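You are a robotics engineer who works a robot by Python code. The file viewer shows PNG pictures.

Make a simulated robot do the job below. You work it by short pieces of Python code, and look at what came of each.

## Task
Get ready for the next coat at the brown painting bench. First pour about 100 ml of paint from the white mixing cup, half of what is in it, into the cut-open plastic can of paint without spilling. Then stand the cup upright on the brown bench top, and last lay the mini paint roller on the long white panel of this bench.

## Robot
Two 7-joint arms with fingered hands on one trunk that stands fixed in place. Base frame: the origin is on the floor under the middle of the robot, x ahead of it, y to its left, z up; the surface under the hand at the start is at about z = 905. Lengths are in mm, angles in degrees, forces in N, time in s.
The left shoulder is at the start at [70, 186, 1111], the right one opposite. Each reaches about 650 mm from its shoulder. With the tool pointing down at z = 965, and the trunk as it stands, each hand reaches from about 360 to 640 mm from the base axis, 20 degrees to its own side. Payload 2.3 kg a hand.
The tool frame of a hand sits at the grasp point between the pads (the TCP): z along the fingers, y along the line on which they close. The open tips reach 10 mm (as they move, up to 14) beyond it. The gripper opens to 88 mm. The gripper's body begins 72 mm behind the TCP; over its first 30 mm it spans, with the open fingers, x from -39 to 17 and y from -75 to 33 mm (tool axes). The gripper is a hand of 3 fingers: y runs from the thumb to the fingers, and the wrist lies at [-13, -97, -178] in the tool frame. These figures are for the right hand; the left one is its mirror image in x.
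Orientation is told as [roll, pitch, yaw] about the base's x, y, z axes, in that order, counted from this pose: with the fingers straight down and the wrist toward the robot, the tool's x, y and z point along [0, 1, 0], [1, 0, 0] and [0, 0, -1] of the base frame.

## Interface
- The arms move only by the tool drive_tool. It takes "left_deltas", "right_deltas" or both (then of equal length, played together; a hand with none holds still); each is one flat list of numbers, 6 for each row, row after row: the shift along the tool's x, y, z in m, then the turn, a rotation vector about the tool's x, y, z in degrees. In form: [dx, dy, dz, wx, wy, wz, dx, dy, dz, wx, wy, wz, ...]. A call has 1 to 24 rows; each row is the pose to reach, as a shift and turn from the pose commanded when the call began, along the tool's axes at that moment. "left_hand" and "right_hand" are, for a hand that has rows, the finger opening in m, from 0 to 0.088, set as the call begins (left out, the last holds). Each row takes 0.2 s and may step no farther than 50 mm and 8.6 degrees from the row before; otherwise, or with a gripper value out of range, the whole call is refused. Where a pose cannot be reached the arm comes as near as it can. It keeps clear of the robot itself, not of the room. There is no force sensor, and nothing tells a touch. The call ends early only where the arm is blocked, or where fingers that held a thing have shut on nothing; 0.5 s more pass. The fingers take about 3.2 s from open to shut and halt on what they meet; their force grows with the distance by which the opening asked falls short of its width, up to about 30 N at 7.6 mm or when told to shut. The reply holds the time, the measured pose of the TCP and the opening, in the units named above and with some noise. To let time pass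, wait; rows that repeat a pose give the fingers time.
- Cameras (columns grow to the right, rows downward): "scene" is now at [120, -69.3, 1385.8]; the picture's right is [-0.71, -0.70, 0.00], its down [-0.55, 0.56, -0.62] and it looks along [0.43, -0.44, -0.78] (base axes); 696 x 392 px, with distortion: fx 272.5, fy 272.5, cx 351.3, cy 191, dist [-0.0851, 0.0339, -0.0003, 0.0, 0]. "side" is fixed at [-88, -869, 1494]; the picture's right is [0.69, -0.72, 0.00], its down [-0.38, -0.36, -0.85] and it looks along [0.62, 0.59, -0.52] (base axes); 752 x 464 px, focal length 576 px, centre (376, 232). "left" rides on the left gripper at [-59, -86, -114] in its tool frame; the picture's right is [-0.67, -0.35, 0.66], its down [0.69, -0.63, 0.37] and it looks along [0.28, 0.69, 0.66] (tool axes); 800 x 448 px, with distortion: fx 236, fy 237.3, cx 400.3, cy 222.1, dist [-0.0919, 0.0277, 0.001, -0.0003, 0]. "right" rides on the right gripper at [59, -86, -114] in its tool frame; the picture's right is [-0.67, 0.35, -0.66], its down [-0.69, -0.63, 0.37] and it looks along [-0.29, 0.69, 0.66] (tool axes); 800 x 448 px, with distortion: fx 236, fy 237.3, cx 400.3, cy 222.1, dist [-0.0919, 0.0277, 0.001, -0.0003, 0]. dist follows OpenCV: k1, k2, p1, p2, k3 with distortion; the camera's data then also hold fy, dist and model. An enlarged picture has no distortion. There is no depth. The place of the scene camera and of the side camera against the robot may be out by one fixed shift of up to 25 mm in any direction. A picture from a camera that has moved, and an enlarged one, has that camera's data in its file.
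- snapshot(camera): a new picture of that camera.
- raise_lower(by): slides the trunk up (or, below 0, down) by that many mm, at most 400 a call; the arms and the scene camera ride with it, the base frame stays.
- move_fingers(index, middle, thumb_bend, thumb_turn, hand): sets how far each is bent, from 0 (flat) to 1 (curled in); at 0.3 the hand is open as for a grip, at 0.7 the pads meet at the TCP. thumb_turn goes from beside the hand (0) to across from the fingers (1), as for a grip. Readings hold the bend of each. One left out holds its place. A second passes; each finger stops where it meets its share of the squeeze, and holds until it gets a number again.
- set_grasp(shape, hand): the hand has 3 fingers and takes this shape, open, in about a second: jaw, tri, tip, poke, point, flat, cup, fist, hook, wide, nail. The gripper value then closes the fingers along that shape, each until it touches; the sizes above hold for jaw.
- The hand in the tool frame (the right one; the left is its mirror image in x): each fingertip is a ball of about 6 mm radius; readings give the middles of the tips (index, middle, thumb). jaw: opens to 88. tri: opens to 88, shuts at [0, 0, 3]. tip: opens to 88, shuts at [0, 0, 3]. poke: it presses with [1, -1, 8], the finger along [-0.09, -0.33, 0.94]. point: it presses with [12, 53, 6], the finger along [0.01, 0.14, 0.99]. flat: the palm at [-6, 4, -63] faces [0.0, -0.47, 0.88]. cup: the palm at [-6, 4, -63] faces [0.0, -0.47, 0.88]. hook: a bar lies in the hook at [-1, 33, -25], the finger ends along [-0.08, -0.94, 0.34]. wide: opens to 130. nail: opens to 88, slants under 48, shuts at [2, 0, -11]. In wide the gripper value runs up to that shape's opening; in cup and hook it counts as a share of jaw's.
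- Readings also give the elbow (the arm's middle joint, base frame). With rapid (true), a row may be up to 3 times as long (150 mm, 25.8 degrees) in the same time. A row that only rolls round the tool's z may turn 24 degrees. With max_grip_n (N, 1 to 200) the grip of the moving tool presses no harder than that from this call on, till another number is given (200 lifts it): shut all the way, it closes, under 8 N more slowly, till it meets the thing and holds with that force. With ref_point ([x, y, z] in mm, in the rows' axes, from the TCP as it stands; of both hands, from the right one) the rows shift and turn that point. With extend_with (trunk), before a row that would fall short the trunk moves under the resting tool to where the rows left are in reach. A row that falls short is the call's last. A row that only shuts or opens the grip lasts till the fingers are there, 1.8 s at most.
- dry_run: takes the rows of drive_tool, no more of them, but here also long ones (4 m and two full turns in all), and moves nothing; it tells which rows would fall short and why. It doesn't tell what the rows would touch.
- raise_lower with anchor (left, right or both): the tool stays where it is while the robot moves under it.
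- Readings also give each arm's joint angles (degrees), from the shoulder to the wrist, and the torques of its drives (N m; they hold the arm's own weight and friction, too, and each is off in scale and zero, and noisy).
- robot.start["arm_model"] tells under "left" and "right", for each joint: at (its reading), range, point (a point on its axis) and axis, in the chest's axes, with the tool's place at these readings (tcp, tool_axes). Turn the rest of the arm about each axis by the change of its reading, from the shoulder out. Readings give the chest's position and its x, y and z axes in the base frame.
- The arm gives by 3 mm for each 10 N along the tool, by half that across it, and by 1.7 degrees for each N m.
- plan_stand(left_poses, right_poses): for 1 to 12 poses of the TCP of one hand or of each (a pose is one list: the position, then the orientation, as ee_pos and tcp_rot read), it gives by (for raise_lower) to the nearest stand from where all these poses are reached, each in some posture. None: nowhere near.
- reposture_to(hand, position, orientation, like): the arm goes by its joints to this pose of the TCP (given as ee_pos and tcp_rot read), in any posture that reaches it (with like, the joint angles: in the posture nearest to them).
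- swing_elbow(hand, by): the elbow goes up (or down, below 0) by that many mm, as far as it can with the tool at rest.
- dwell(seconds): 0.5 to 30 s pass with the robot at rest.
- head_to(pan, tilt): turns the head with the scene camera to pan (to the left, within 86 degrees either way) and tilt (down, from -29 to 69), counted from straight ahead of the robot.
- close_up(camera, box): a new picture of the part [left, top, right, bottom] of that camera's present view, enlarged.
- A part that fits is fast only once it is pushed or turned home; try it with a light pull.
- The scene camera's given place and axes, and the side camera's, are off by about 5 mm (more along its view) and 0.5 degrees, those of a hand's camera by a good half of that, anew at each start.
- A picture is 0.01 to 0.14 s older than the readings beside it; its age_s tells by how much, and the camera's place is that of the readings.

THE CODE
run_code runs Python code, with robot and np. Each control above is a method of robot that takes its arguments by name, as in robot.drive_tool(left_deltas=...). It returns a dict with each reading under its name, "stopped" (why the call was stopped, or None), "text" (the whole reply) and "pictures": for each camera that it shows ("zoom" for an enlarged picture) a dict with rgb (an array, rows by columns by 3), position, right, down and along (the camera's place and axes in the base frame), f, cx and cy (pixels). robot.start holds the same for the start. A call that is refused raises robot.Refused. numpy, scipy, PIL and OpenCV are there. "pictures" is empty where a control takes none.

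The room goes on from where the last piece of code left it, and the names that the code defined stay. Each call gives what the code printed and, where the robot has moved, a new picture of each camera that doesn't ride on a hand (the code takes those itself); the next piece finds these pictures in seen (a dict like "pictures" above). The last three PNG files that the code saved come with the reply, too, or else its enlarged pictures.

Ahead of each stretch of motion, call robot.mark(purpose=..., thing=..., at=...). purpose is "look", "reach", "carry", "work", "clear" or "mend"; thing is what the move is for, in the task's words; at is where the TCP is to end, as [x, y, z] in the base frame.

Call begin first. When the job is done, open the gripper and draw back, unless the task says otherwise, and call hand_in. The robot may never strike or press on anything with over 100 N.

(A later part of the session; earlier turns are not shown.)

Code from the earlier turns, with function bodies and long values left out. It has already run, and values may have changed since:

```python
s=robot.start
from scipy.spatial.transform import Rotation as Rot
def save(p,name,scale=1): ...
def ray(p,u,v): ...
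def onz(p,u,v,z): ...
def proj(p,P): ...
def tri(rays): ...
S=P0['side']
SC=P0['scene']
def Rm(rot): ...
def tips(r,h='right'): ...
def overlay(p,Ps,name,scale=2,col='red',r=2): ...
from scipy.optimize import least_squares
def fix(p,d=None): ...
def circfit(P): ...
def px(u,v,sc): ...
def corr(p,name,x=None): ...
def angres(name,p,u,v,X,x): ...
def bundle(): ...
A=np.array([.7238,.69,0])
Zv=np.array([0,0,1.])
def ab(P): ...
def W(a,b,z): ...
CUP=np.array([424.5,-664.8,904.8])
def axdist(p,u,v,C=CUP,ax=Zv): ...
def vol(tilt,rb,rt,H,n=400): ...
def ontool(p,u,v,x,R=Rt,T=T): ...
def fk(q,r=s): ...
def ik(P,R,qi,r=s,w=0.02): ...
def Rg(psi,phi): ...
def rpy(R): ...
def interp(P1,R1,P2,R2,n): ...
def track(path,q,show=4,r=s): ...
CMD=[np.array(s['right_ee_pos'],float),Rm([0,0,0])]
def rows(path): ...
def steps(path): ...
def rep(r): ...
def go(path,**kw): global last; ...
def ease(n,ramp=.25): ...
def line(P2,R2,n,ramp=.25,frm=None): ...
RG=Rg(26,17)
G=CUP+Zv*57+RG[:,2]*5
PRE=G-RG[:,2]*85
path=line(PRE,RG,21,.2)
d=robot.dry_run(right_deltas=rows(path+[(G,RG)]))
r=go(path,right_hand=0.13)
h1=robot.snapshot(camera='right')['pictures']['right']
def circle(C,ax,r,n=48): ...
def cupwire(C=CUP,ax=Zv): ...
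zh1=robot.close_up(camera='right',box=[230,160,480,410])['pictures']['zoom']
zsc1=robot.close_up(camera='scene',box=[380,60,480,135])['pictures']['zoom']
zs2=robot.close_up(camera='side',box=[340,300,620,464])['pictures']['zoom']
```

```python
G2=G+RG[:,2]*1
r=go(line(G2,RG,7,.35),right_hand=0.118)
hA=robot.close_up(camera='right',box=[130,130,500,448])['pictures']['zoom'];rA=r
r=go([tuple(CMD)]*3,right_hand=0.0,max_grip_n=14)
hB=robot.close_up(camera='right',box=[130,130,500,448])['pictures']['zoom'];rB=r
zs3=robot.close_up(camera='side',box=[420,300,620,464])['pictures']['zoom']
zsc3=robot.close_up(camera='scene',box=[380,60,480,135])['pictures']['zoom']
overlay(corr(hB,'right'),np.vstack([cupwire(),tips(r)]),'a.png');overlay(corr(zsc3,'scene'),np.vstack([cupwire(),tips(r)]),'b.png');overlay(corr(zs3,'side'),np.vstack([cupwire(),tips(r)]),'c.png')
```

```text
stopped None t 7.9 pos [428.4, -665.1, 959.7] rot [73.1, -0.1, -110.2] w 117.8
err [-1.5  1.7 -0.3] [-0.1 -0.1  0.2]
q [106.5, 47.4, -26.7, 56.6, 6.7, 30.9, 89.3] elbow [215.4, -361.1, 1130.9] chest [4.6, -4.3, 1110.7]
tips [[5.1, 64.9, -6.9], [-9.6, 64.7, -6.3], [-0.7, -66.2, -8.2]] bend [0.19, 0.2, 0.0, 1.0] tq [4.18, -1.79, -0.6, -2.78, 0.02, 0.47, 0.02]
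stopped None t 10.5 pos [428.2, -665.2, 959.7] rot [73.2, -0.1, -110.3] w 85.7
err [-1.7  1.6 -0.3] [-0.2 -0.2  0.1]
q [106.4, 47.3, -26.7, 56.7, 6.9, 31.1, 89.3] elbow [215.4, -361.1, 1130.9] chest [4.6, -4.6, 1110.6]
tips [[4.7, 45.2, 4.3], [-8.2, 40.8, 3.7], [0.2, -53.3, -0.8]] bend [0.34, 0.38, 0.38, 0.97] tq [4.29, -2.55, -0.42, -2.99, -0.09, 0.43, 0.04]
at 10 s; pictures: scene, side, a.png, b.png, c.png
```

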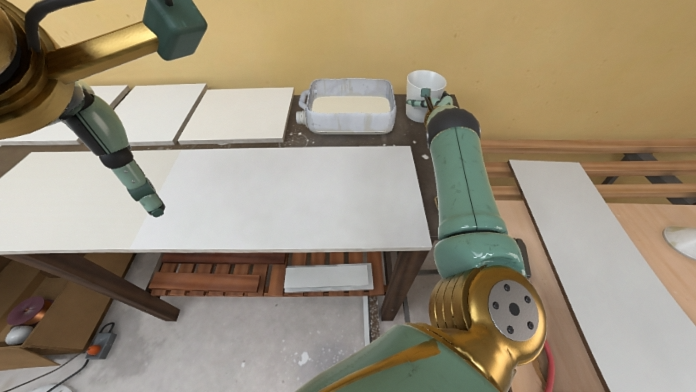

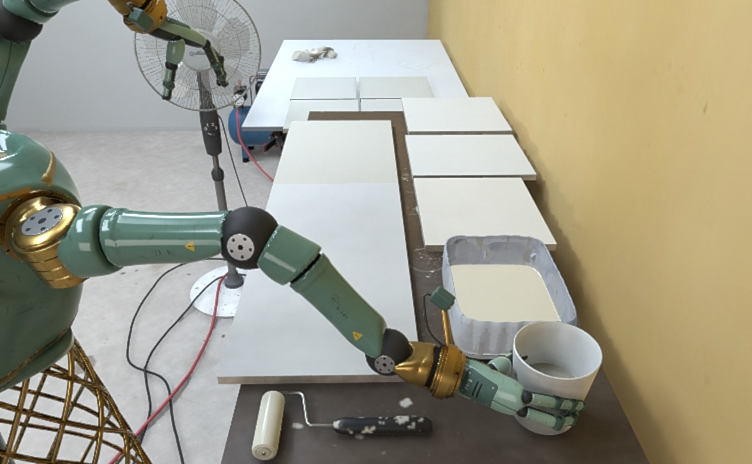

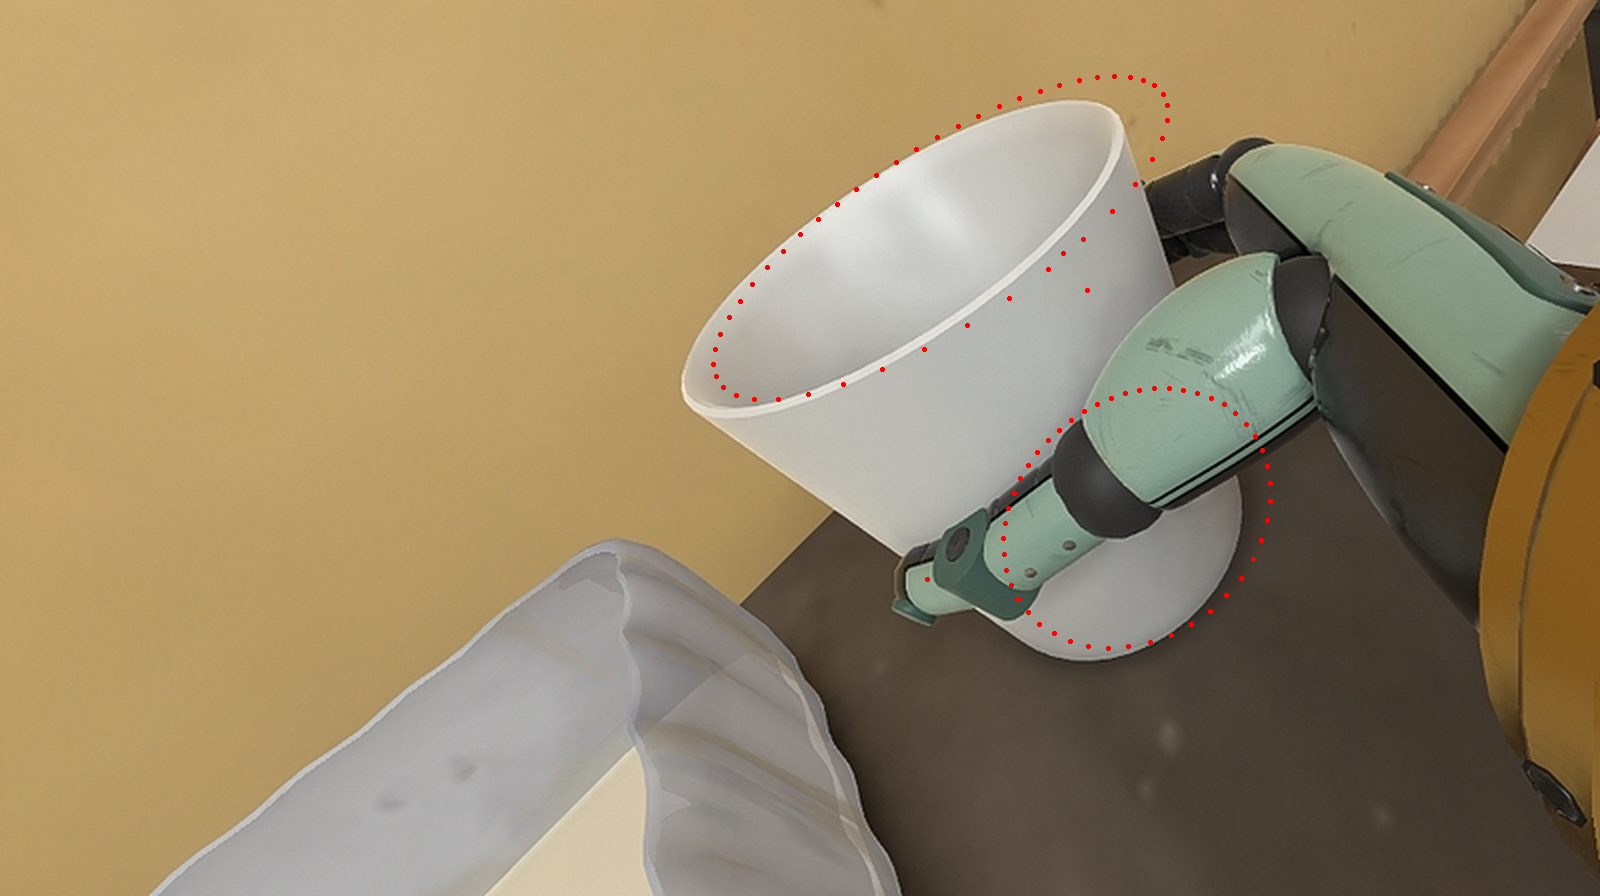

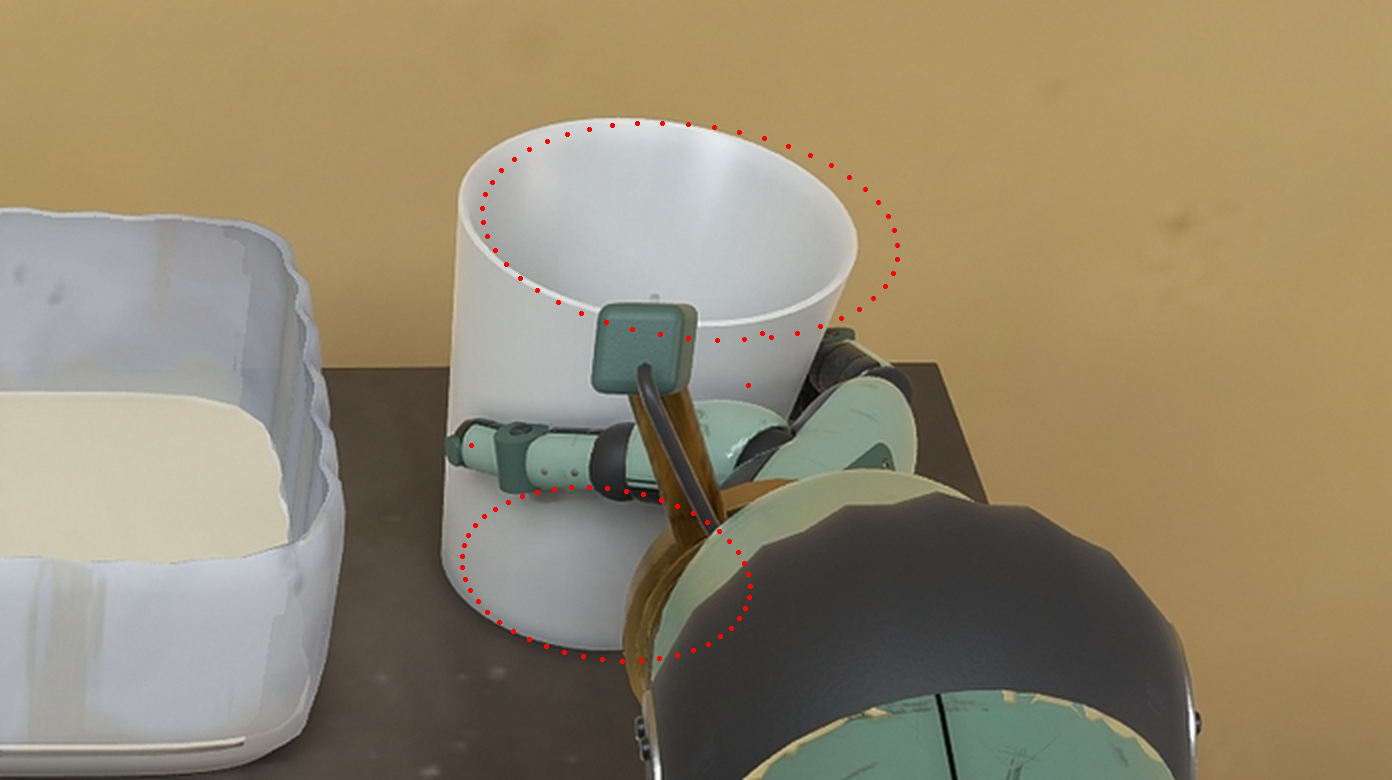

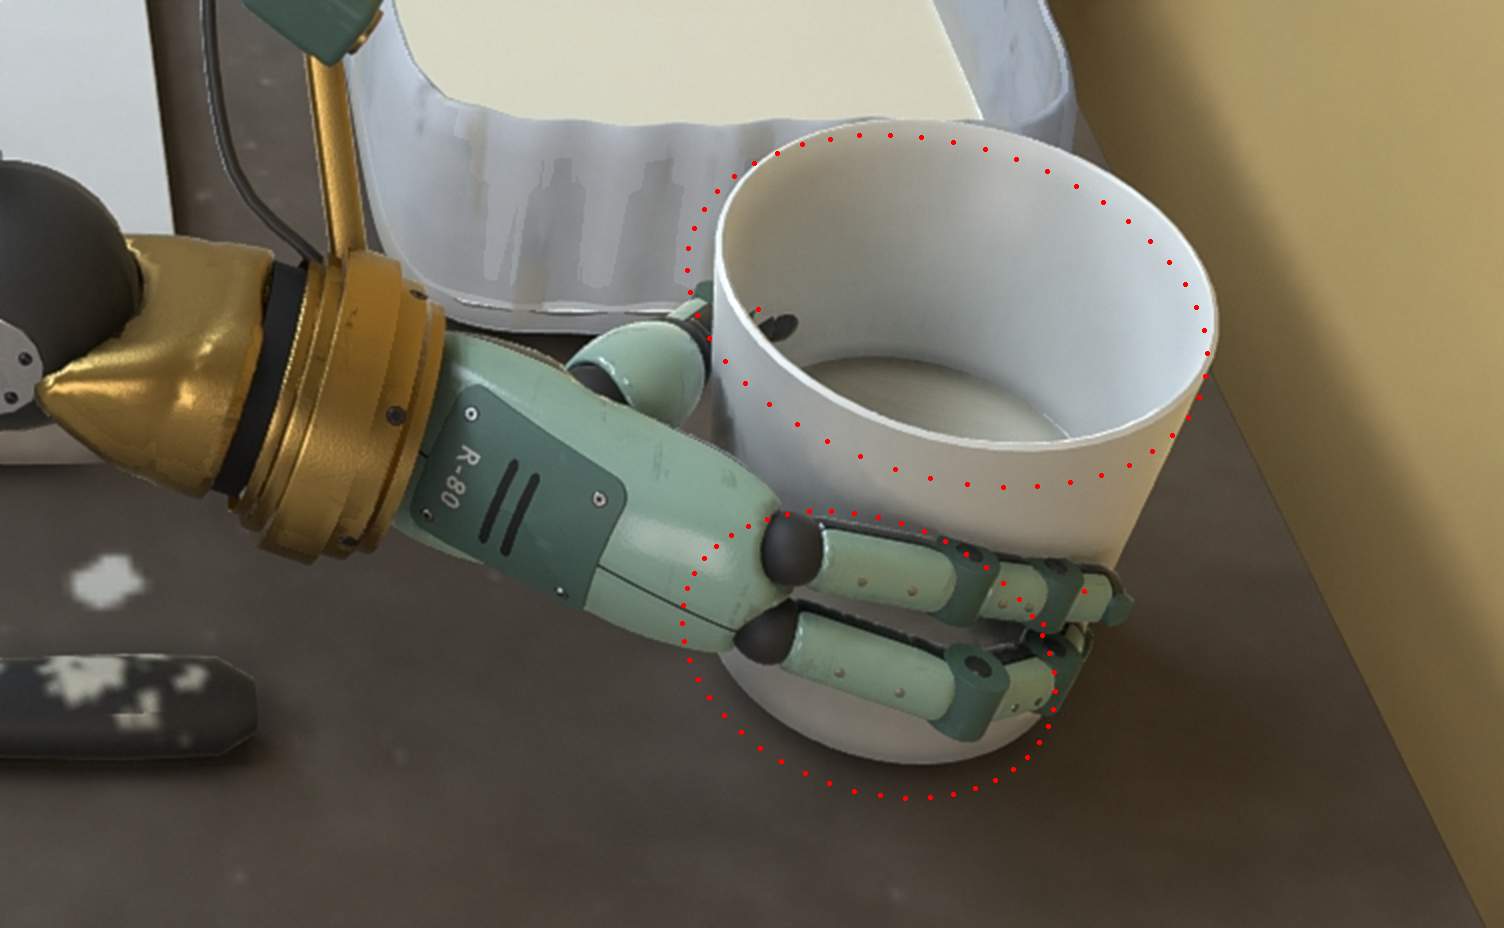

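```python
from scipy.ndimage import map_coordinates,gaussian_filter
def snap_edge(p,uv,n,w=5):
    im=gaussian_filter(p['rgb'].astype(float),(0.6,0.6,0));out=[];st=[]
    t=np.arange(-w,w+.01,.25)
    for (u,v),(nu,nv) in zip(uv,n):
        prof=np.stack([np.mean([map_coordinates(im[...,c],[v+t*nv+k*nu,u+t*nu-k*nv],order=1,mode='nearest') for k in (-1,0,1)],0) for c in range(3)],1)
        g=np.linalg.norm(prof[4:]-prof[:-4],axis=1);i=g.argmax();out.append((u+t[i+2]*nu,v+t[i+2]*nv));st.append(g[i])
    return np.array(out),np.array(st)
def ellfit(P):
    c=P[:,:2].mean(0)
    def f(x):
        d=P[:,:2]-x[:2];th=np.arctan2(d[:,1],d[:,0]);return np.linalg.norm(d,axis=1)-(x[2]+x[3]*np.cos(2*th)+x[4]*np.sin(2*th))
    so=least_squares(f,[*c,52,0,0]);return so.x,so.fun.std()
rs3=[px(*a,2) for a in [(715,245),(725,200),(765,158),(830,128),(915,118),(1010,132),(1100,170),(1170,222),(1208,277),(1217,320),(1200,378),(1150,420),(1090,443),(1020,451),(930,440),(845,408),(775,357),(730,297)]]
rsc3=[px(*a,2) for a in [(458,205),(470,170),(510,140),(570,122),(630,118),(700,125),(770,148),(825,185),(853,222),(857,250),(838,290),(795,315),(730,327),(570,305),(510,277),(472,242)]]
rh3=[px(*a,2) for a in [(682,385),(695,342),(745,277),(830,205),(920,148),(1000,113),(1070,99),(1110,108),(1123,135),(1108,187),(1060,250),(990,312),(900,368),(810,404),(735,417),(695,409)]]
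for p,n,uv in [(zs3,'side',rs3),(zsc3,'scene',rsc3),(hB,'right',rh3)]:
    print(n,ellfit(np.array([onz(corr(p,n),u,v,1010) for u,v in uv])))
print(RG[:,1]*100)
overlay(corr(hA,'right'),np.vstack([cupwire(),tips(rA)]),'a.png')
```

```text
side (array([ 434.5, -663.8,   50.7,    0.7,   -0.5]), np.float64(0.26366692005885434))
scene (array([ 432.5, -662.5,   50.7,    0.8,   -0.5]), np.float64(0.4025576713450751))
right (array([ 432.7, -662.3,   51.9,   -0.1,   -1.4]), np.float64(0.47783197199691135))
[-34.8 -93.7   0. ]
at 10 s; pictures: a.png
```

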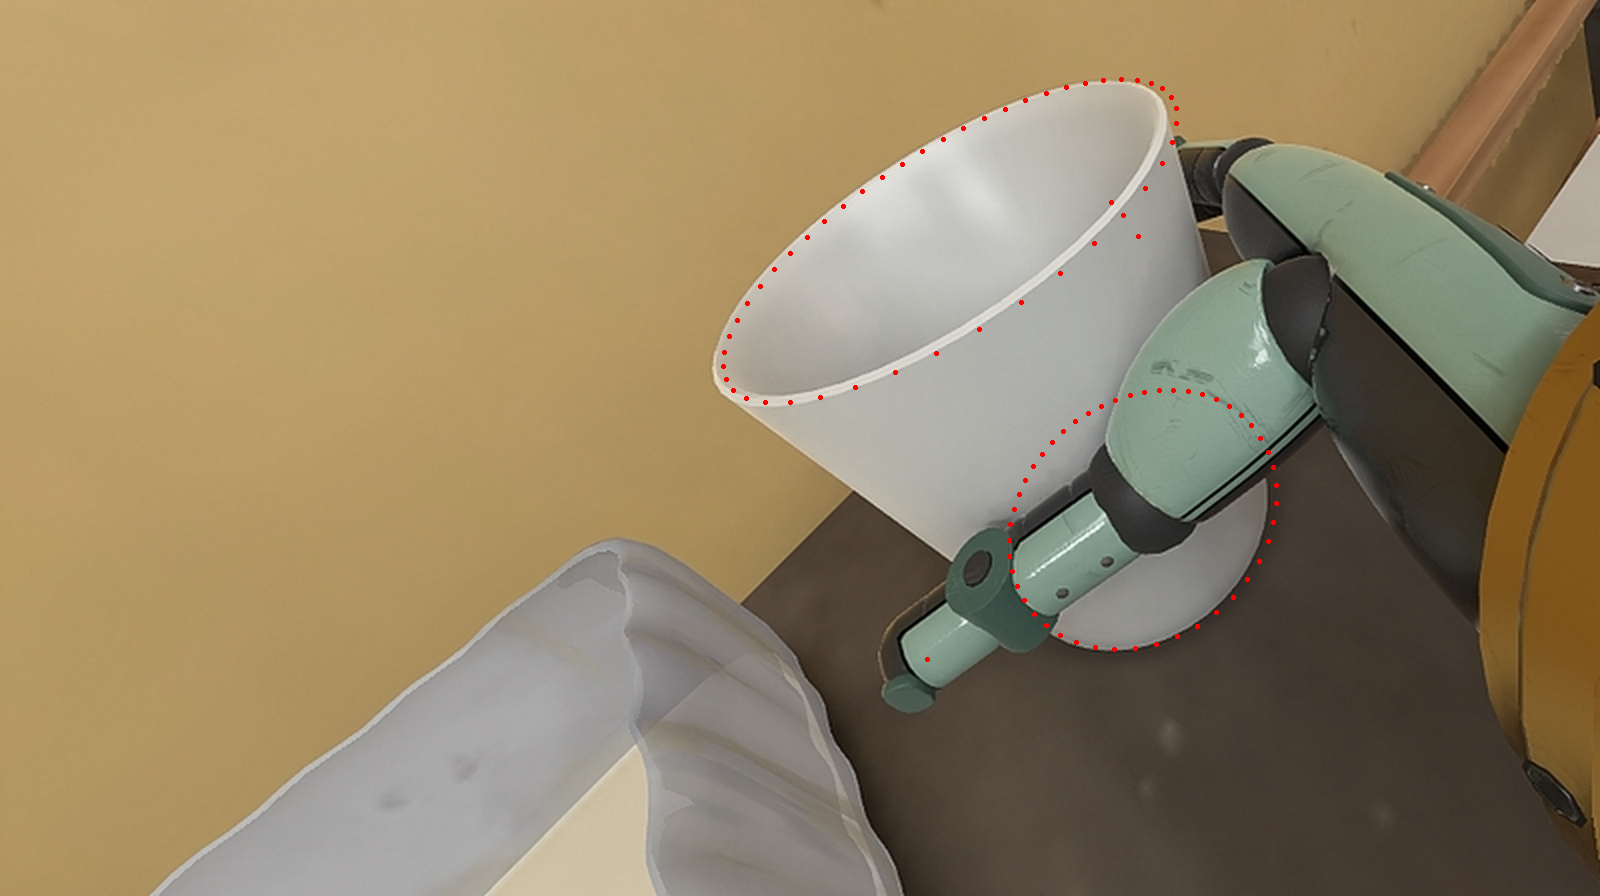

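```python
GR=[CMD[0].copy(),CMD[1].copy()]
UP=CMD[0]+W(5,-8,95)
robot.mark(purpose='carry',thing='white mixing cup',at=[float(v) for v in UP])
r=go(line(UP,RG,9,.4),max_grip_n=10)
def views(sbox,cbox,hbox=[250,130,500,370]):
    return (robot.close_up(camera='right',box=hbox)['pictures']['zoom'],robot.close_up(camera='scene',box=cbox)['pictures']['zoom'],robot.close_up(camera='side',box=sbox)['pictures']['zoom'])
def pose(r): return np.array(r['right_ee_pos']),Rm(r['right_tcp_rot'])
Tb,Rb=pose(rB)
Ct=Rb.T@(np.array([433.5,-663,904.8])-Tb);At=Rb.T@Zv
print(Ct,At*100)
def cupnow(r):
    T,R=pose(r);return T+R@Ct,R@At
def boxfor(p,Ps,m):
    uv=proj(p,Ps);h,w=p['rgb'].shape[:2]
    return [int(max(0,uv[:,0].min()-m)),int(max(0,uv[:,1].min()-m)),int(min(w,uv[:,0].max()+m)),int(min(h,uv[:,1].max()+m))]
def look(r,ms=20,mc=12):
    w=cupwire(*cupnow(r));V=views(boxfor(S,w,ms),boxfor(SC,w,mc))
    for p,n,f in zip(V,['right','scene','side'],'abc'): overlay(corr(p,n),w,f+'.png',r=1.5)
    return V
V1=look(r);r1=r
```

```text
stopped None t 13.1 pos [425.2, -655.9, 1056.0] rot [72.9, 0.1, -110.2] w 86.7
err [-2.8  1.7  1. ] [0.1 0.1 0.2]
q [133.9, 39.9, -41.7, 71.7, 4.3, 25.6, 84.9] elbow [201.0, -345.1, 1213.7] chest [5.3, -5.2, 1110.2]
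tips [[3.8, 47.0, 2.5], [-9.8, 40.7, 4.1], [-1.5, -53.1, 0.4]] bend [0.32, 0.38, 0.38, 0.97] tq [5.27, -6.4, -0.57, -4.05, 0.12, 0.98, 0.08]
[-51.3  -4.   19.9] [ 95.7   0.2 -28.9]
at 13 s; pictures: scene, side, a.png, b.png, c.png
```

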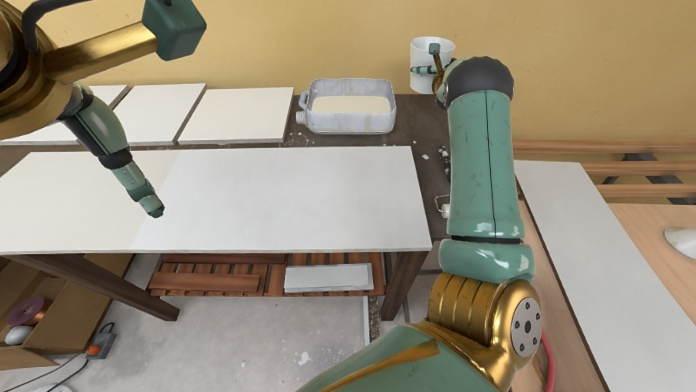

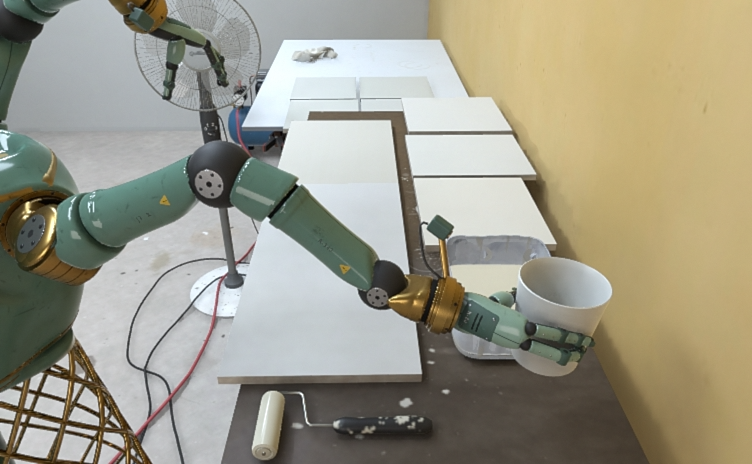

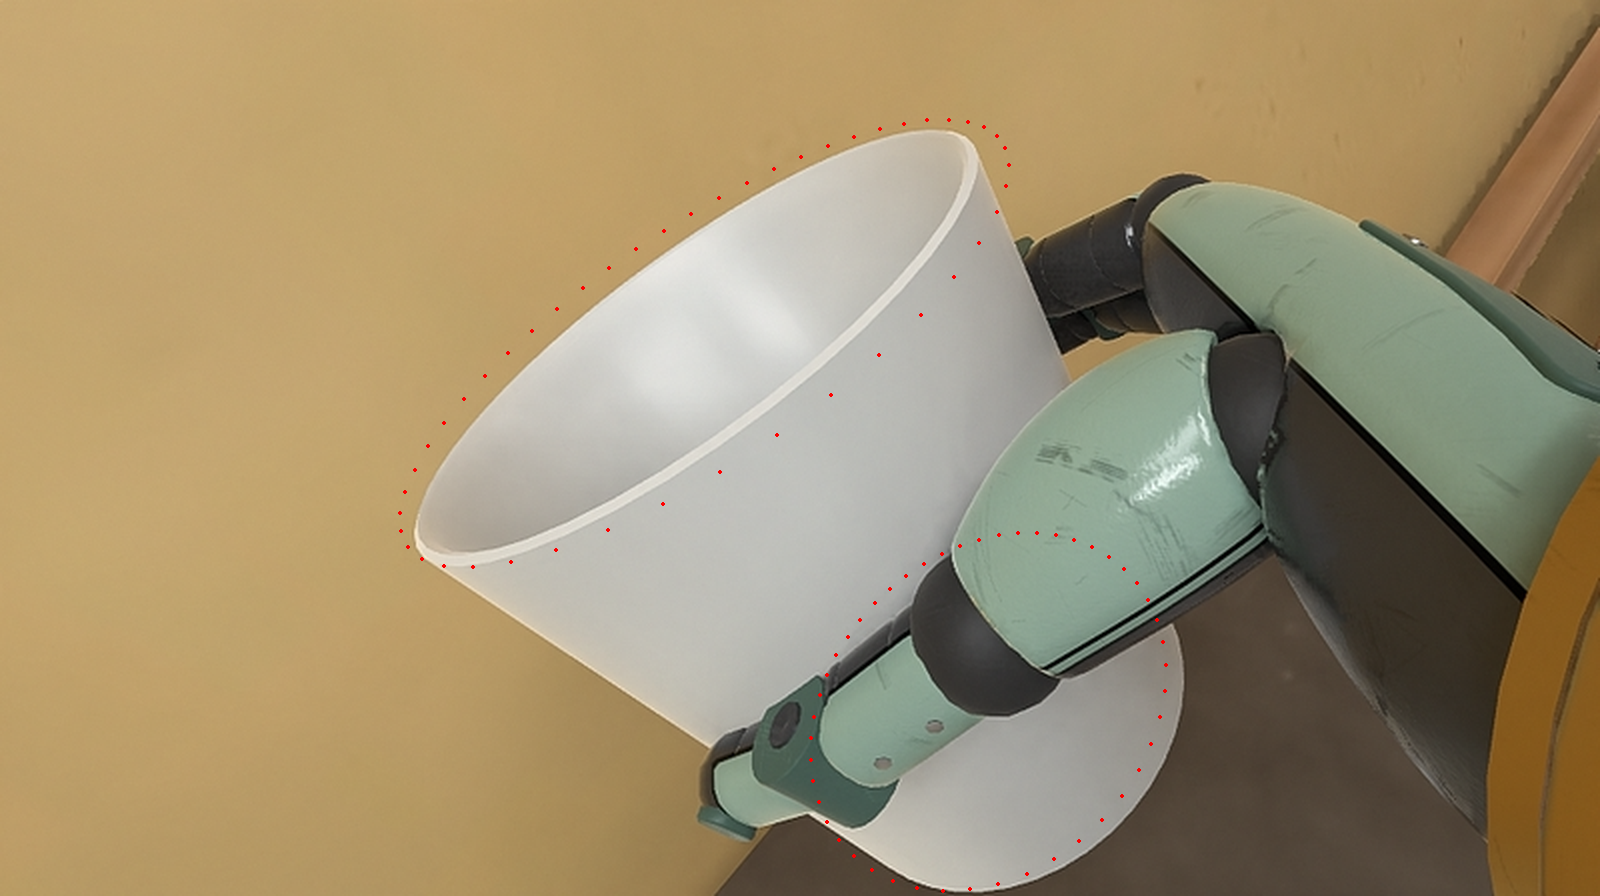

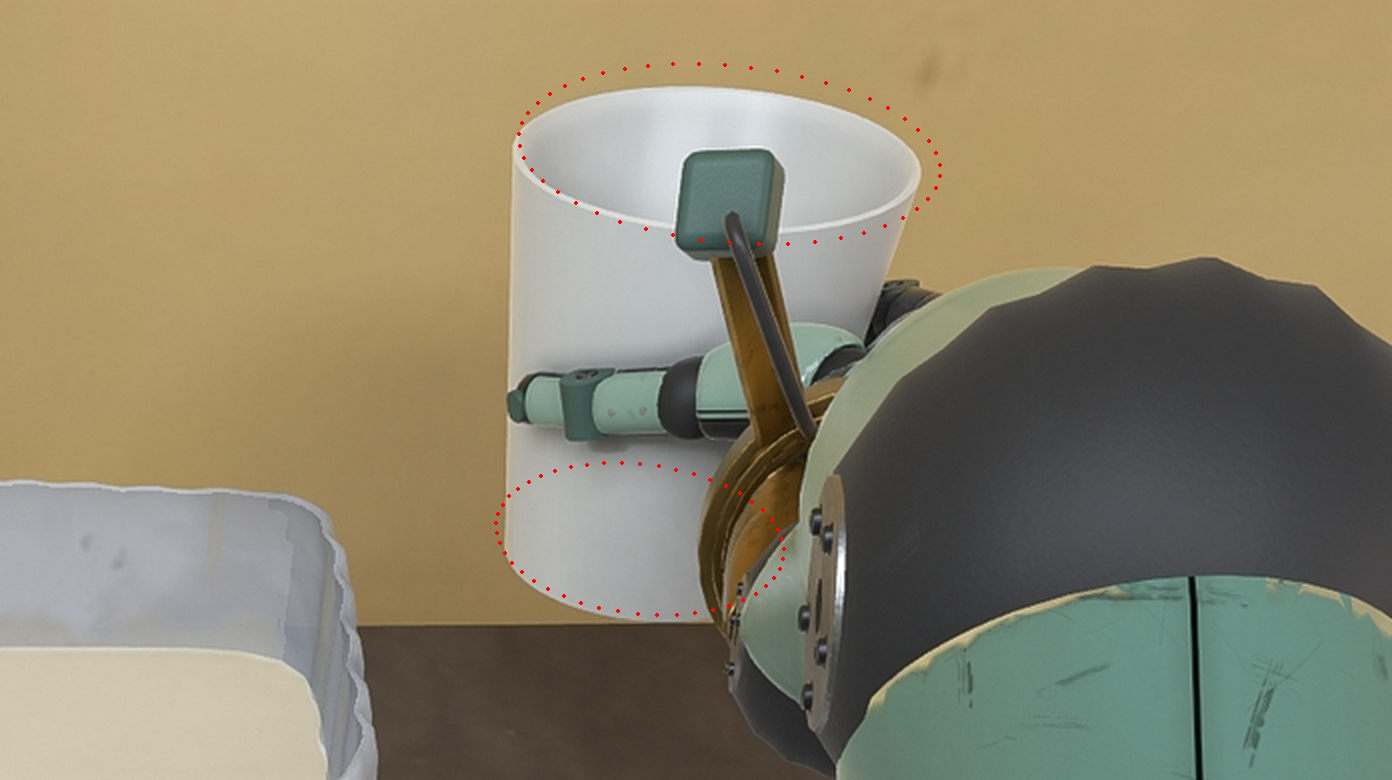

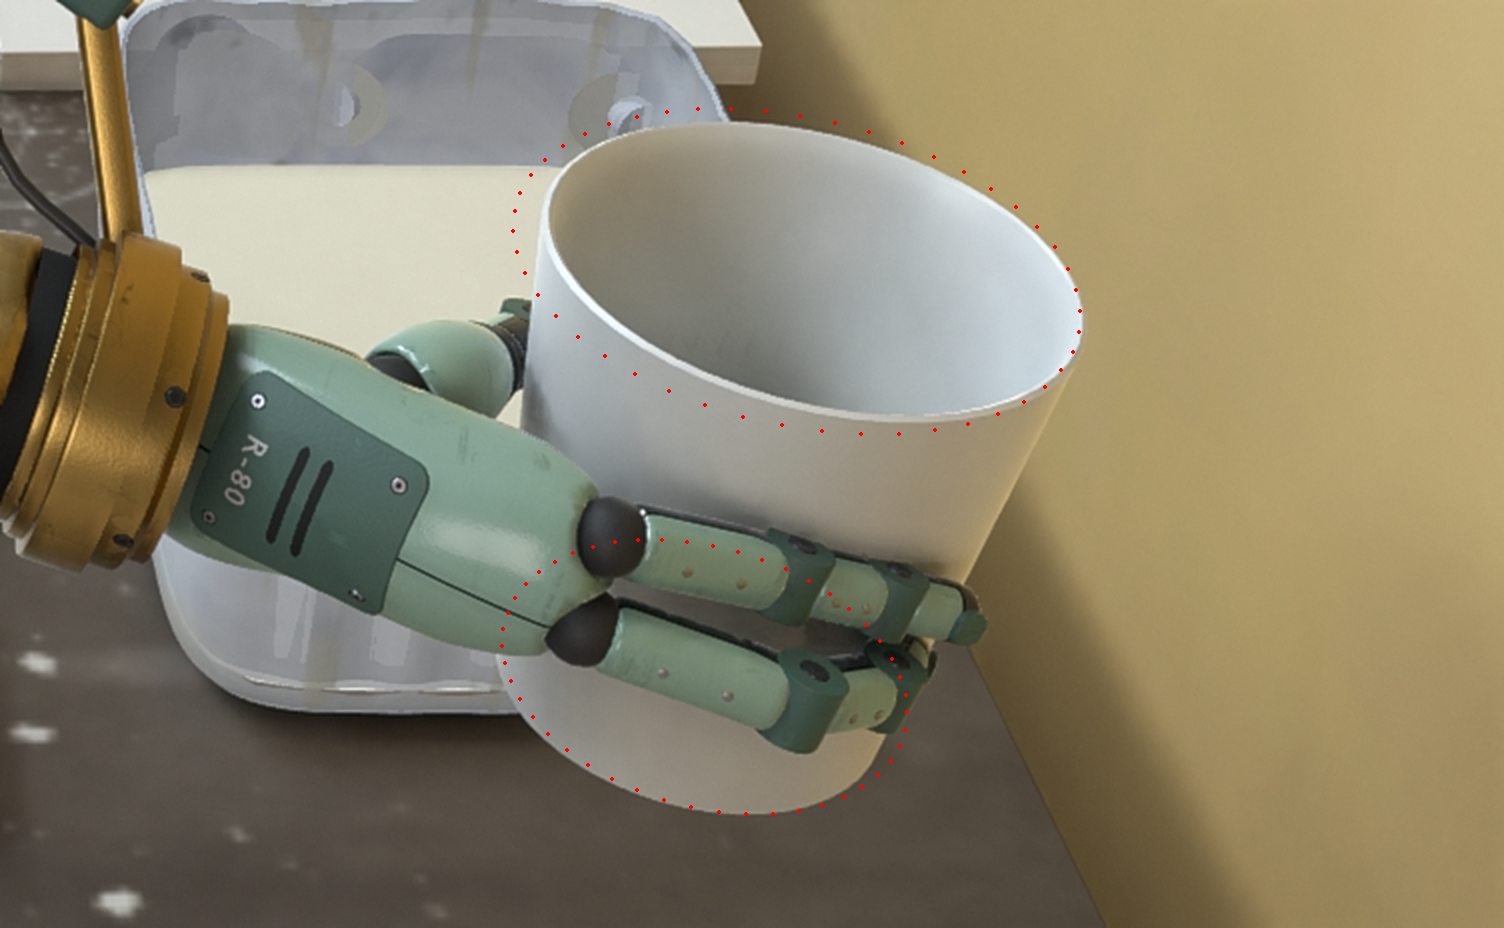

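```python
HC=105.2
def cupres(p,uv,kind,C,ax,rt,rb):
    out=[]
    for u,v in uv:
        o,d=ray(p,u,v)
        if kind=='side':
            e=axdist(p,u,v,C,ax);out.append(abs(e[0])-(rb+(rt-rb)*e[1]/HC))
        else:
            c=circle(C+ax*(HC-.5 if kind=='rim' else 1.0),ax,rt if kind=='rim' else rb,720)-o
            dd=np.linalg.norm(np.cross(c,d),axis=1)
            cc=C+ax*(HC-.5 if kind=='rim' else 1.0);X=o+d*((cc-o)@ax)/(d@ax)
            i=dd.argmin();t=c[(i+1)%720]-c[i-1];n=np.cross(t,d);n/=np.linalg.norm(n)
            if n@(c[i]+o-cc)<0:n=-n
            out.append(-c[i]@n)
    return out
def fitcup(r,obs,free_r=True):
    T,R=pose(r)
    def un(x):
        ax=At+x[3]*np.array([0,1,0])+x[4]*np.array([.29,0,.96]);ax/=np.linalg.norm(ax);return Ct+x[:3],ax
    def f(x):
        c,a=un(x);res=[]
        for n,p,kind,uv in obs:
            sh={'right':np.zeros(3),'side':x[7:10],'scene':x[10:13],'left':x[13:16]}[n]
            res+=cupres(corr(p,n),uv,kind,T+R@c+sh,R@a,x[5],x[6])
        return np.r_[np.array(res)/.4,x[7:]/1.5]
    so=least_squares(f,np.r_[np.zeros(5),51,40.5,np.zeros(9)],loss='soft_l1',diff_step=None)
    c,a=un(so.x);aw=ab(R@a)
    with np.printoptions(precision=2): print('Ct',c,'mid',c+a*55,'At',a*100,'r',so.x[5:7],'shifts',so.x[7:13],'rms',round(so.fun[:-9].std()*.4,2),'\nworld tilt',round(np.degrees(np.arccos(aw[2])),2),'dir(ab)',aw*100,'foot',ab(T+R@c))
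    return c,a,so.x
def PX(l): return [px(*a,2) for a in l]
obs1=[('right',V1[0],'rim',PX([(415,535),(435,485),(505,398),(610,298),(730,208),(840,150),(930,128),(968,138),(978,175),(955,238),(890,315),(800,388),(700,460),(590,528),(480,567),(435,561)])),
('right',V1[0],'side',PX([(470,590),(600,675),(700,740),(1000,207),(1060,355)])),
('right',V1[0],'bot',PX([(900,874),(970,892),(1060,875),(1130,825),(1172,750),(1184,680)])),
('scene',V1[1],'rim',PX([(513,152),(535,118),(600,94),(690,85),(790,96),(870,124),(912,152),(921,175),(895,208),(830,231),(660,230),(590,212),(535,185)])),
('scene',V1[1],'side',PX([(512,200),(509,330),(506,500),(905,225),(890,268)])),
('scene',V1[1],'bot',PX([(515,575),(560,602),(620,618),(680,622)])),
('side',V1[2],'rim',PX([(545,205),(570,165),(640,131),(730,122),(830,135),(930,170),(1010,220),(1065,275),(1083,322),(1060,380),(990,413),(900,422),(800,410),(700,378),(615,325),(560,265)])),
('side',V1[2],'side',PX([(540,260),(534,305),(1050,420),(1010,497),(970,572)])),
('side',V1[2],'bot',PX([(510,705),(560,757),(640,797),(740,815),(820,803),(862,778)]))]
c_,a_,x_=fitcup(r1,obs1)
obsB=[('right',hB,'rim',rh3),('scene',zsc3,'rim',rsc3),('side',zs3,'rim',rs3),
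('right',hB,'side',PX([(730,436),(820,499),(895,551),(1135,160),(1170,280)])),('right',hB,'bot',PX([(1030,647),(1085,661),(1160,645),(1215,600),(1242,520)])),
('scene',zsc3,'side',PX([(456,250),(450,380),(443,520),(835,305),(800,395)])),('scene',zsc3,'bot',PX([(450,590),(490,622),(550,644),(610,651)])),
('side',zs3,'side',PX([(713,290),(1180,428),(1130,535)])),('side',zs3,'bot',PX([(740,680),(790,726),(860,756),(930,765),(1000,750)]))]
_=fitcup(rB,obsB)
```

```text
Ct [-53.62  -5.47  13.99] mid [ 0.01 -5.26  1.77] At [ 97.5    0.37 -22.22] r [50.12 39.64] shifts [-0.13 -3.76  1.51 -0.84  3.59  0.36] rms 0.53 
world tilt 4.27 dir(ab) [ 2.79  6.91 99.72] foot [-140.87  763.53 1000.65]
Ct [-50.97  -4.92  17.86] mid [ 1.52 -5.04  1.44] At [ 95.44  -0.21 -29.85] r [50.27 40.63] shifts [-0.07 -3.91  2.36 -0.14  0.79  0.85] rms 0.54 
world tilt 0.61 dir(ab) [-0.09 -1.06 99.99] foot [-143.68  776.93  905.73]
at 13 s; pictures: none, as the robot has not moved
```

```python
Ct,At=c_,a_
LB={'s1':('side',[440,235,565,312]),'s2':('side',[445,290,570,367]),'c1':('scene',[292,72,408,137]),'l1':('left',[560,0,693,75])}
def levelpics(): return {k:robot.close_up(camera=c,box=b)['pictures']['zoom'] for k,(c,b) in LB.items()}
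REF=levelpics()
save(REF['s1'],'a.png',2);save(REF['c1'],'b.png',2);save(REF['l1'],'c.png',2)
def align(a,b):
    n=np.cross(a,b);return Rot.from_rotvec(n/np.linalg.norm(n)*np.arccos(a@b)).as_matrix()
RU=align(RG@At,Zv)@RG     # tool orientation with the cup upright
Au=A/np.linalg.norm(A)
def pourpose(t,lip,d=Au):
    Q=Rot.from_rotvec(np.cross(Zv,d)*np.radians(t)).as_matrix()
    lipt=RU@(Ct+At*HC)+d*51
    return (lip-Q@lipt,Q@RU)
HP=np.array([[0,-53,0],[0,-52,-20],[0,-42,-47],[0,-32,-80],[59,-86,-114],[-13,-52,-118],[-13,-97,-178],[-15,25,-70]]);HR=np.array([7,11,11,15,25,40,30,12])
print('lip now',ab(CMD[0]+CMD[1]@(Ct+At*HC)+Au*51))
q=np.array(r1['right_joint angles'])
for t,lip in [(15,W(-25,765,1094)),(30,W(35,760,1072)),(45,W(68,757,1046)),(55,W(72,757,1030)),(66,W(72,757,1016))]:
    P,R=pourpose(t,lip);w=cupwire(P+R@Ct,R@At);q,e=ik(P,R,q)
    print(t,'low cup',ab(w[w[:,2].argmin()]),q.round(),round(e,1));print((ab(P+HP@R.T)-np.outer(HR,Zv)).round().tolist())
```

```text
lip now [ -86.   773.8 1104.6]
15 low cup [-62.1 765.3 995. ] [120.  26. -44.  72.  22.  31.  77.] 0.0
[[-46.0, 743.0, 1041.0], [-54.0, 725.0, 1044.0], [-73.0, 706.0, 1055.0], [-93.0, 682.0, 1064.0], [-38.0, 640.0, 1106.0], [-94.0, 637.0, 1035.0], [-76.0, 565.0, 1054.0], [-144.0, 712.0, 1063.0]]
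30 low cup [-26.5 757.6 986. ] [110.  12. -51.  72.  42.  29.  61.] 0.0
[[2.0, 738.0, 1026.0], [-4.0, 720.0, 1031.0], [-18.0, 701.0, 1046.0], [-35.0, 677.0, 1060.0], [32.0, 635.0, 1086.0], [-36.0, 632.0, 1031.0], [-17.0, 560.0, 1045.0], [-85.0, 707.0, 1073.0]]
45 low cup [-13.6 754.9 978.9] [103.   5. -55.  69.  58.  28.  42.] 0.0
[[26.0, 735.0, 1010.0], [23.0, 717.0, 1016.0], [13.0, 698.0, 1034.0], [2.0, 674.0, 1052.0], [76.0, 632.0, 1060.0], [-1.0, 629.0, 1024.0], [19.0, 557.0, 1032.0], [-44.0, 704.0, 1078.0]]
55 low cup [-20.1 754.8 978.1] [100.   4. -58.  68.  63.  29.  32.] 0.0
[[26.0, 735.0, 1002.0], [24.0, 717.0, 1008.0], [17.0, 698.0, 1028.0], [10.0, 674.0, 1047.0], [86.0, 632.0, 1042.0], [7.0, 629.0, 1019.0], [26.0, 557.0, 1025.0], [-31.0, 704.0, 1080.0]]
66 low cup [-28.3 756.5 982.5] [ 97.   2. -61.  66.  66.  30.  22.] 0.0
[[23.0, 735.0, 997.0], [23.0, 717.0, 1003.0], [20.0, 698.0, 1024.0], [17.0, 674.0, 1044.0], [93.0, 632.0, 1024.0], [14.0, 629.0, 1017.0], [32.0, 557.0, 1019.0], [-17.0, 704.0, 1085.0]]
at 13 s; pictures: a.png, b.png, c.png
```

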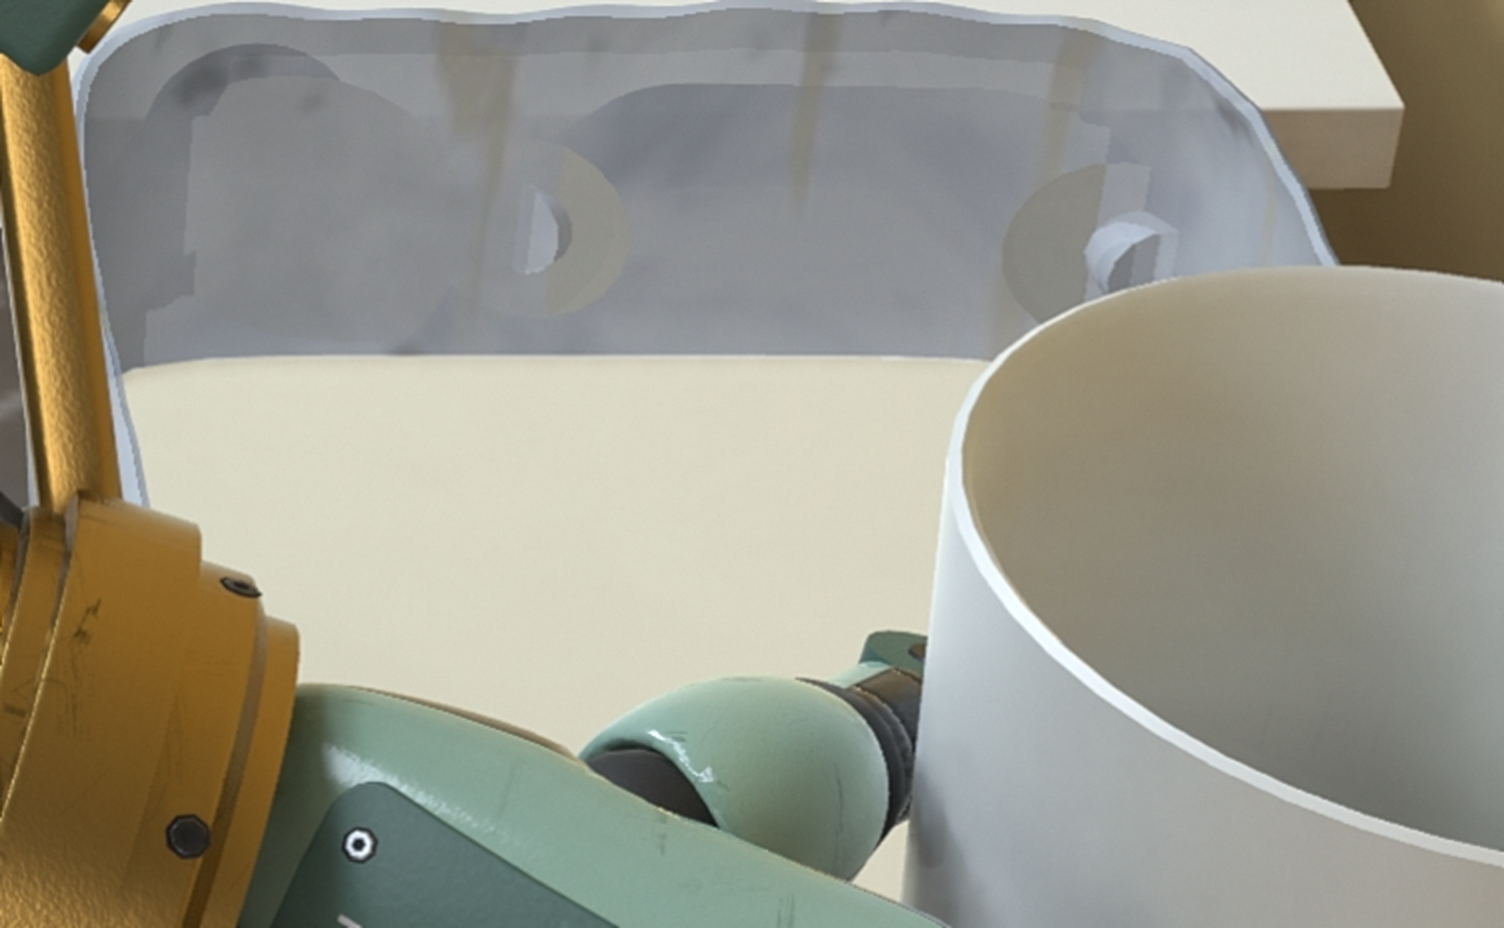

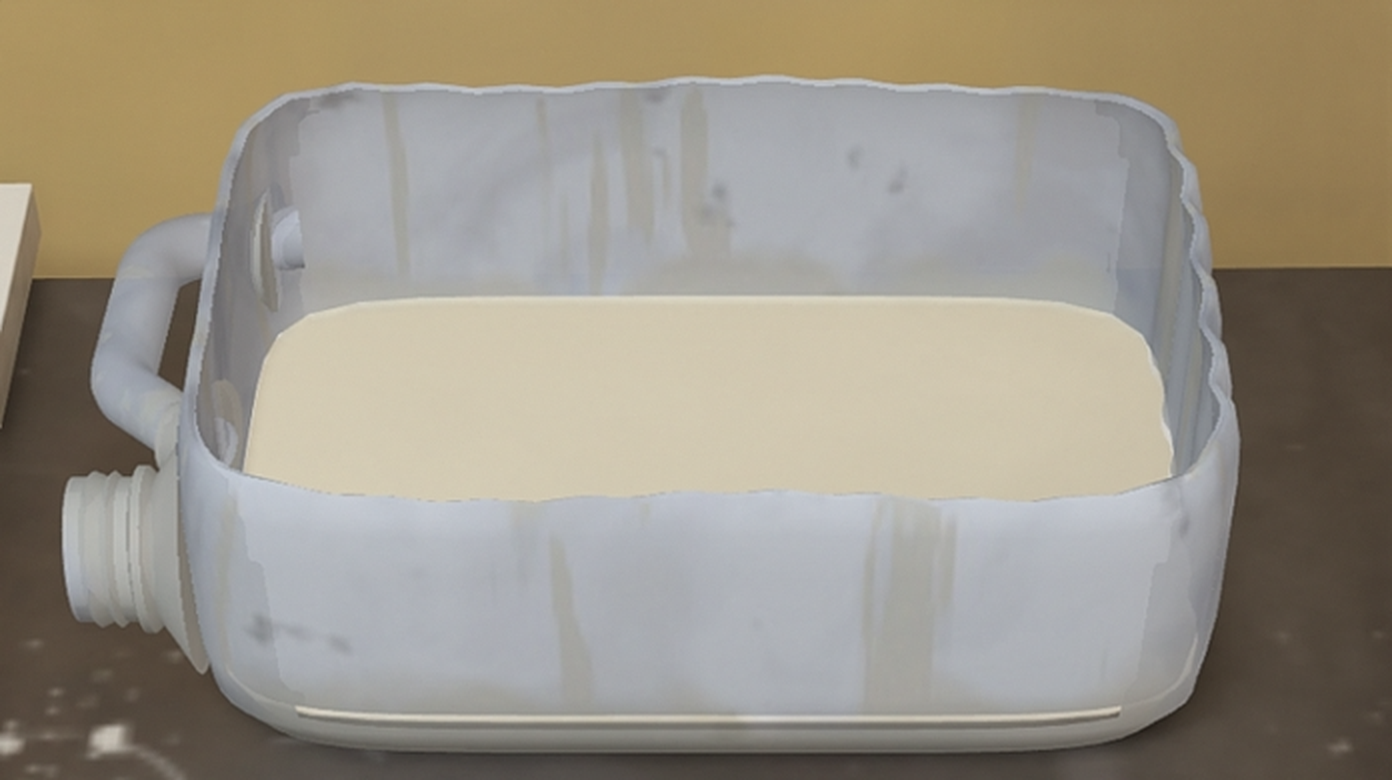

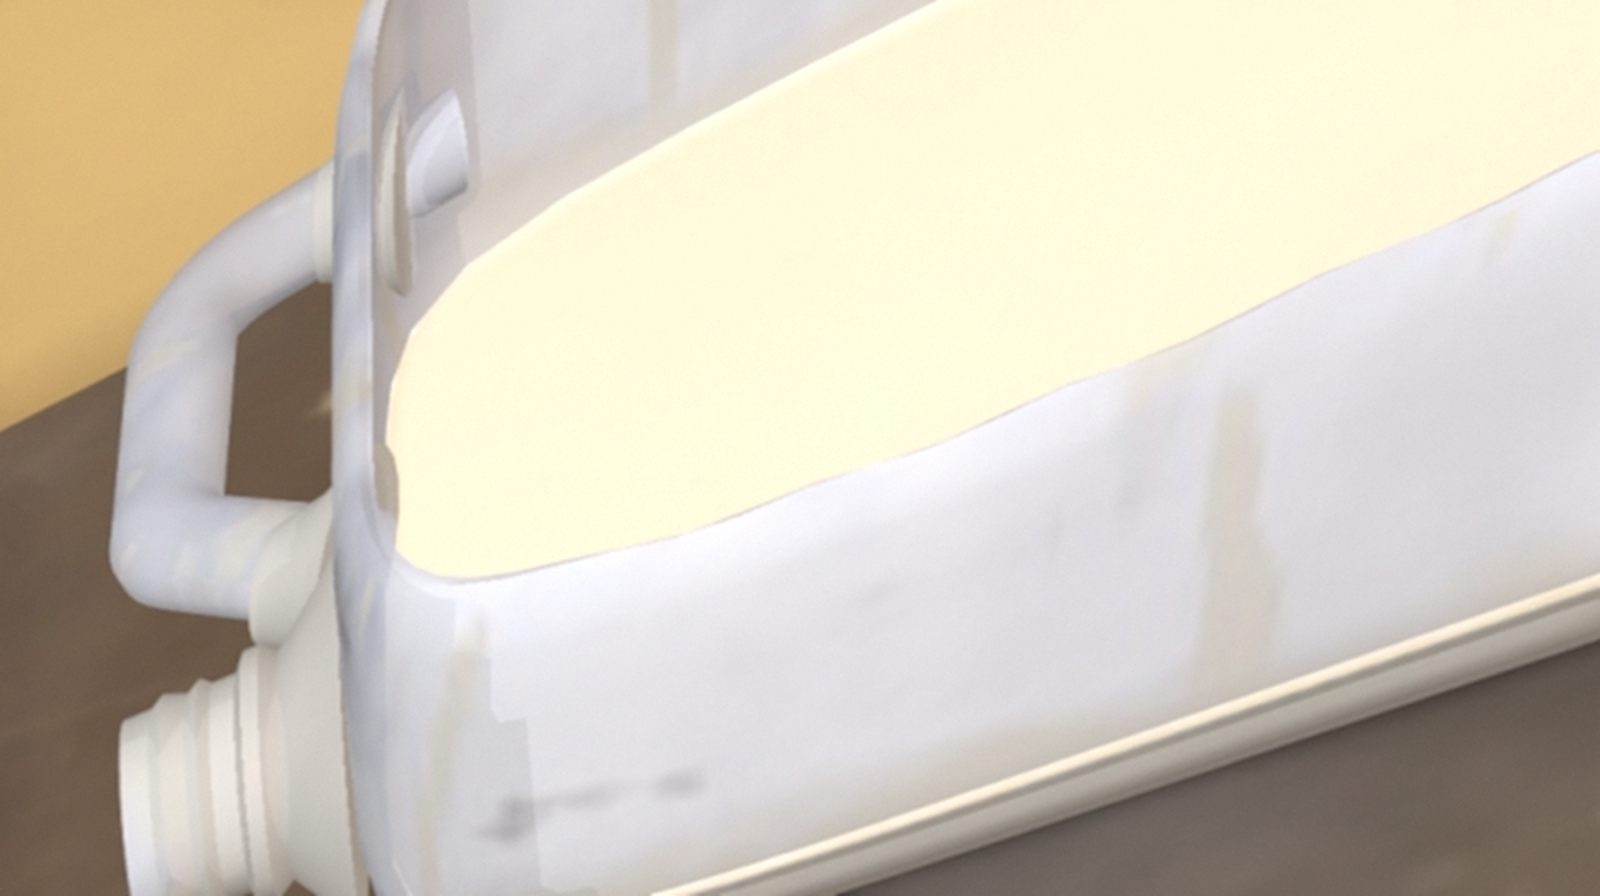

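```python
from scipy.interpolate import PchipInterpolator
l0=ab(CMD[0]+RU@(Ct+At*HC)+Au*51)
LIP=PchipInterpolator([0,15,30,45,55,66,75],[l0,[-25,765,1098],[35,761,1079],[68,759,1054],[72,759,1038],[72,759,1020],[72,759,1008]])
def pp(t): return pourpose(t,W(*LIP(t)))
rv0=Rot.from_matrix(CMD[1]@RU.T).as_rotvec()
path=[]
for k in ease(20,.35):
    P,R=pp(48*k);path.append((P,Rot.from_rotvec(rv0*(1-k)).as_matrix()@R))
print(steps(path),[round(cupwire(P+R@Ct,R@At)[:,2].min()) for P,R in path])
print(robot.dry_run(right_deltas=rows(path+[pp(56),pp(64),pp(70)]))['text'])
robot.mark(purpose='carry',thing='white mixing cup',at=[float(v) for v in path[-1][0]])
r=go(path)
V2=look(r);r2=r
```

```text
(np.float64(14.250173013080815), np.float64(3.57880980532265)) [997, 997, 998, 998, 998, 998, 998, 998, 997, 996, 994, 992, 991, 989, 988, 987, 987, 987, 986, 986]
every row is in reach
right fingertips at the last pose, as now bent (base frame): [[535.0, -569.0, 1091.0], [524.0, -574.0, 1082.0], [521.0, -517.0, 1006.0]]
stopped None t 18.0 pos [518.1, -551.6, 1058.7] rot [50.8, -42.0, -100.0] w 85.1
err [-2.5  1.7  0.9] [ 0.1  0.2 -0.1]
q [95.9, -1.4, -70.9, 73.0, 56.4, 19.4, 56.4] elbow [300.0, -200.5, 1127.2] chest [7.0, -3.2, 1112.7]
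tips [[5.1, 46.2, 3.2], [-9.3, 40.4, 3.5], [0.2, -54.4, -1.7]] bend [0.33, 0.39, 0.38, 0.97] tq [7.8, -0.1, -2.98, -0.92, 0.16, 1.0, 0.12]
at 18 s; pictures: scene, side, a.png, b.png, c.png
```

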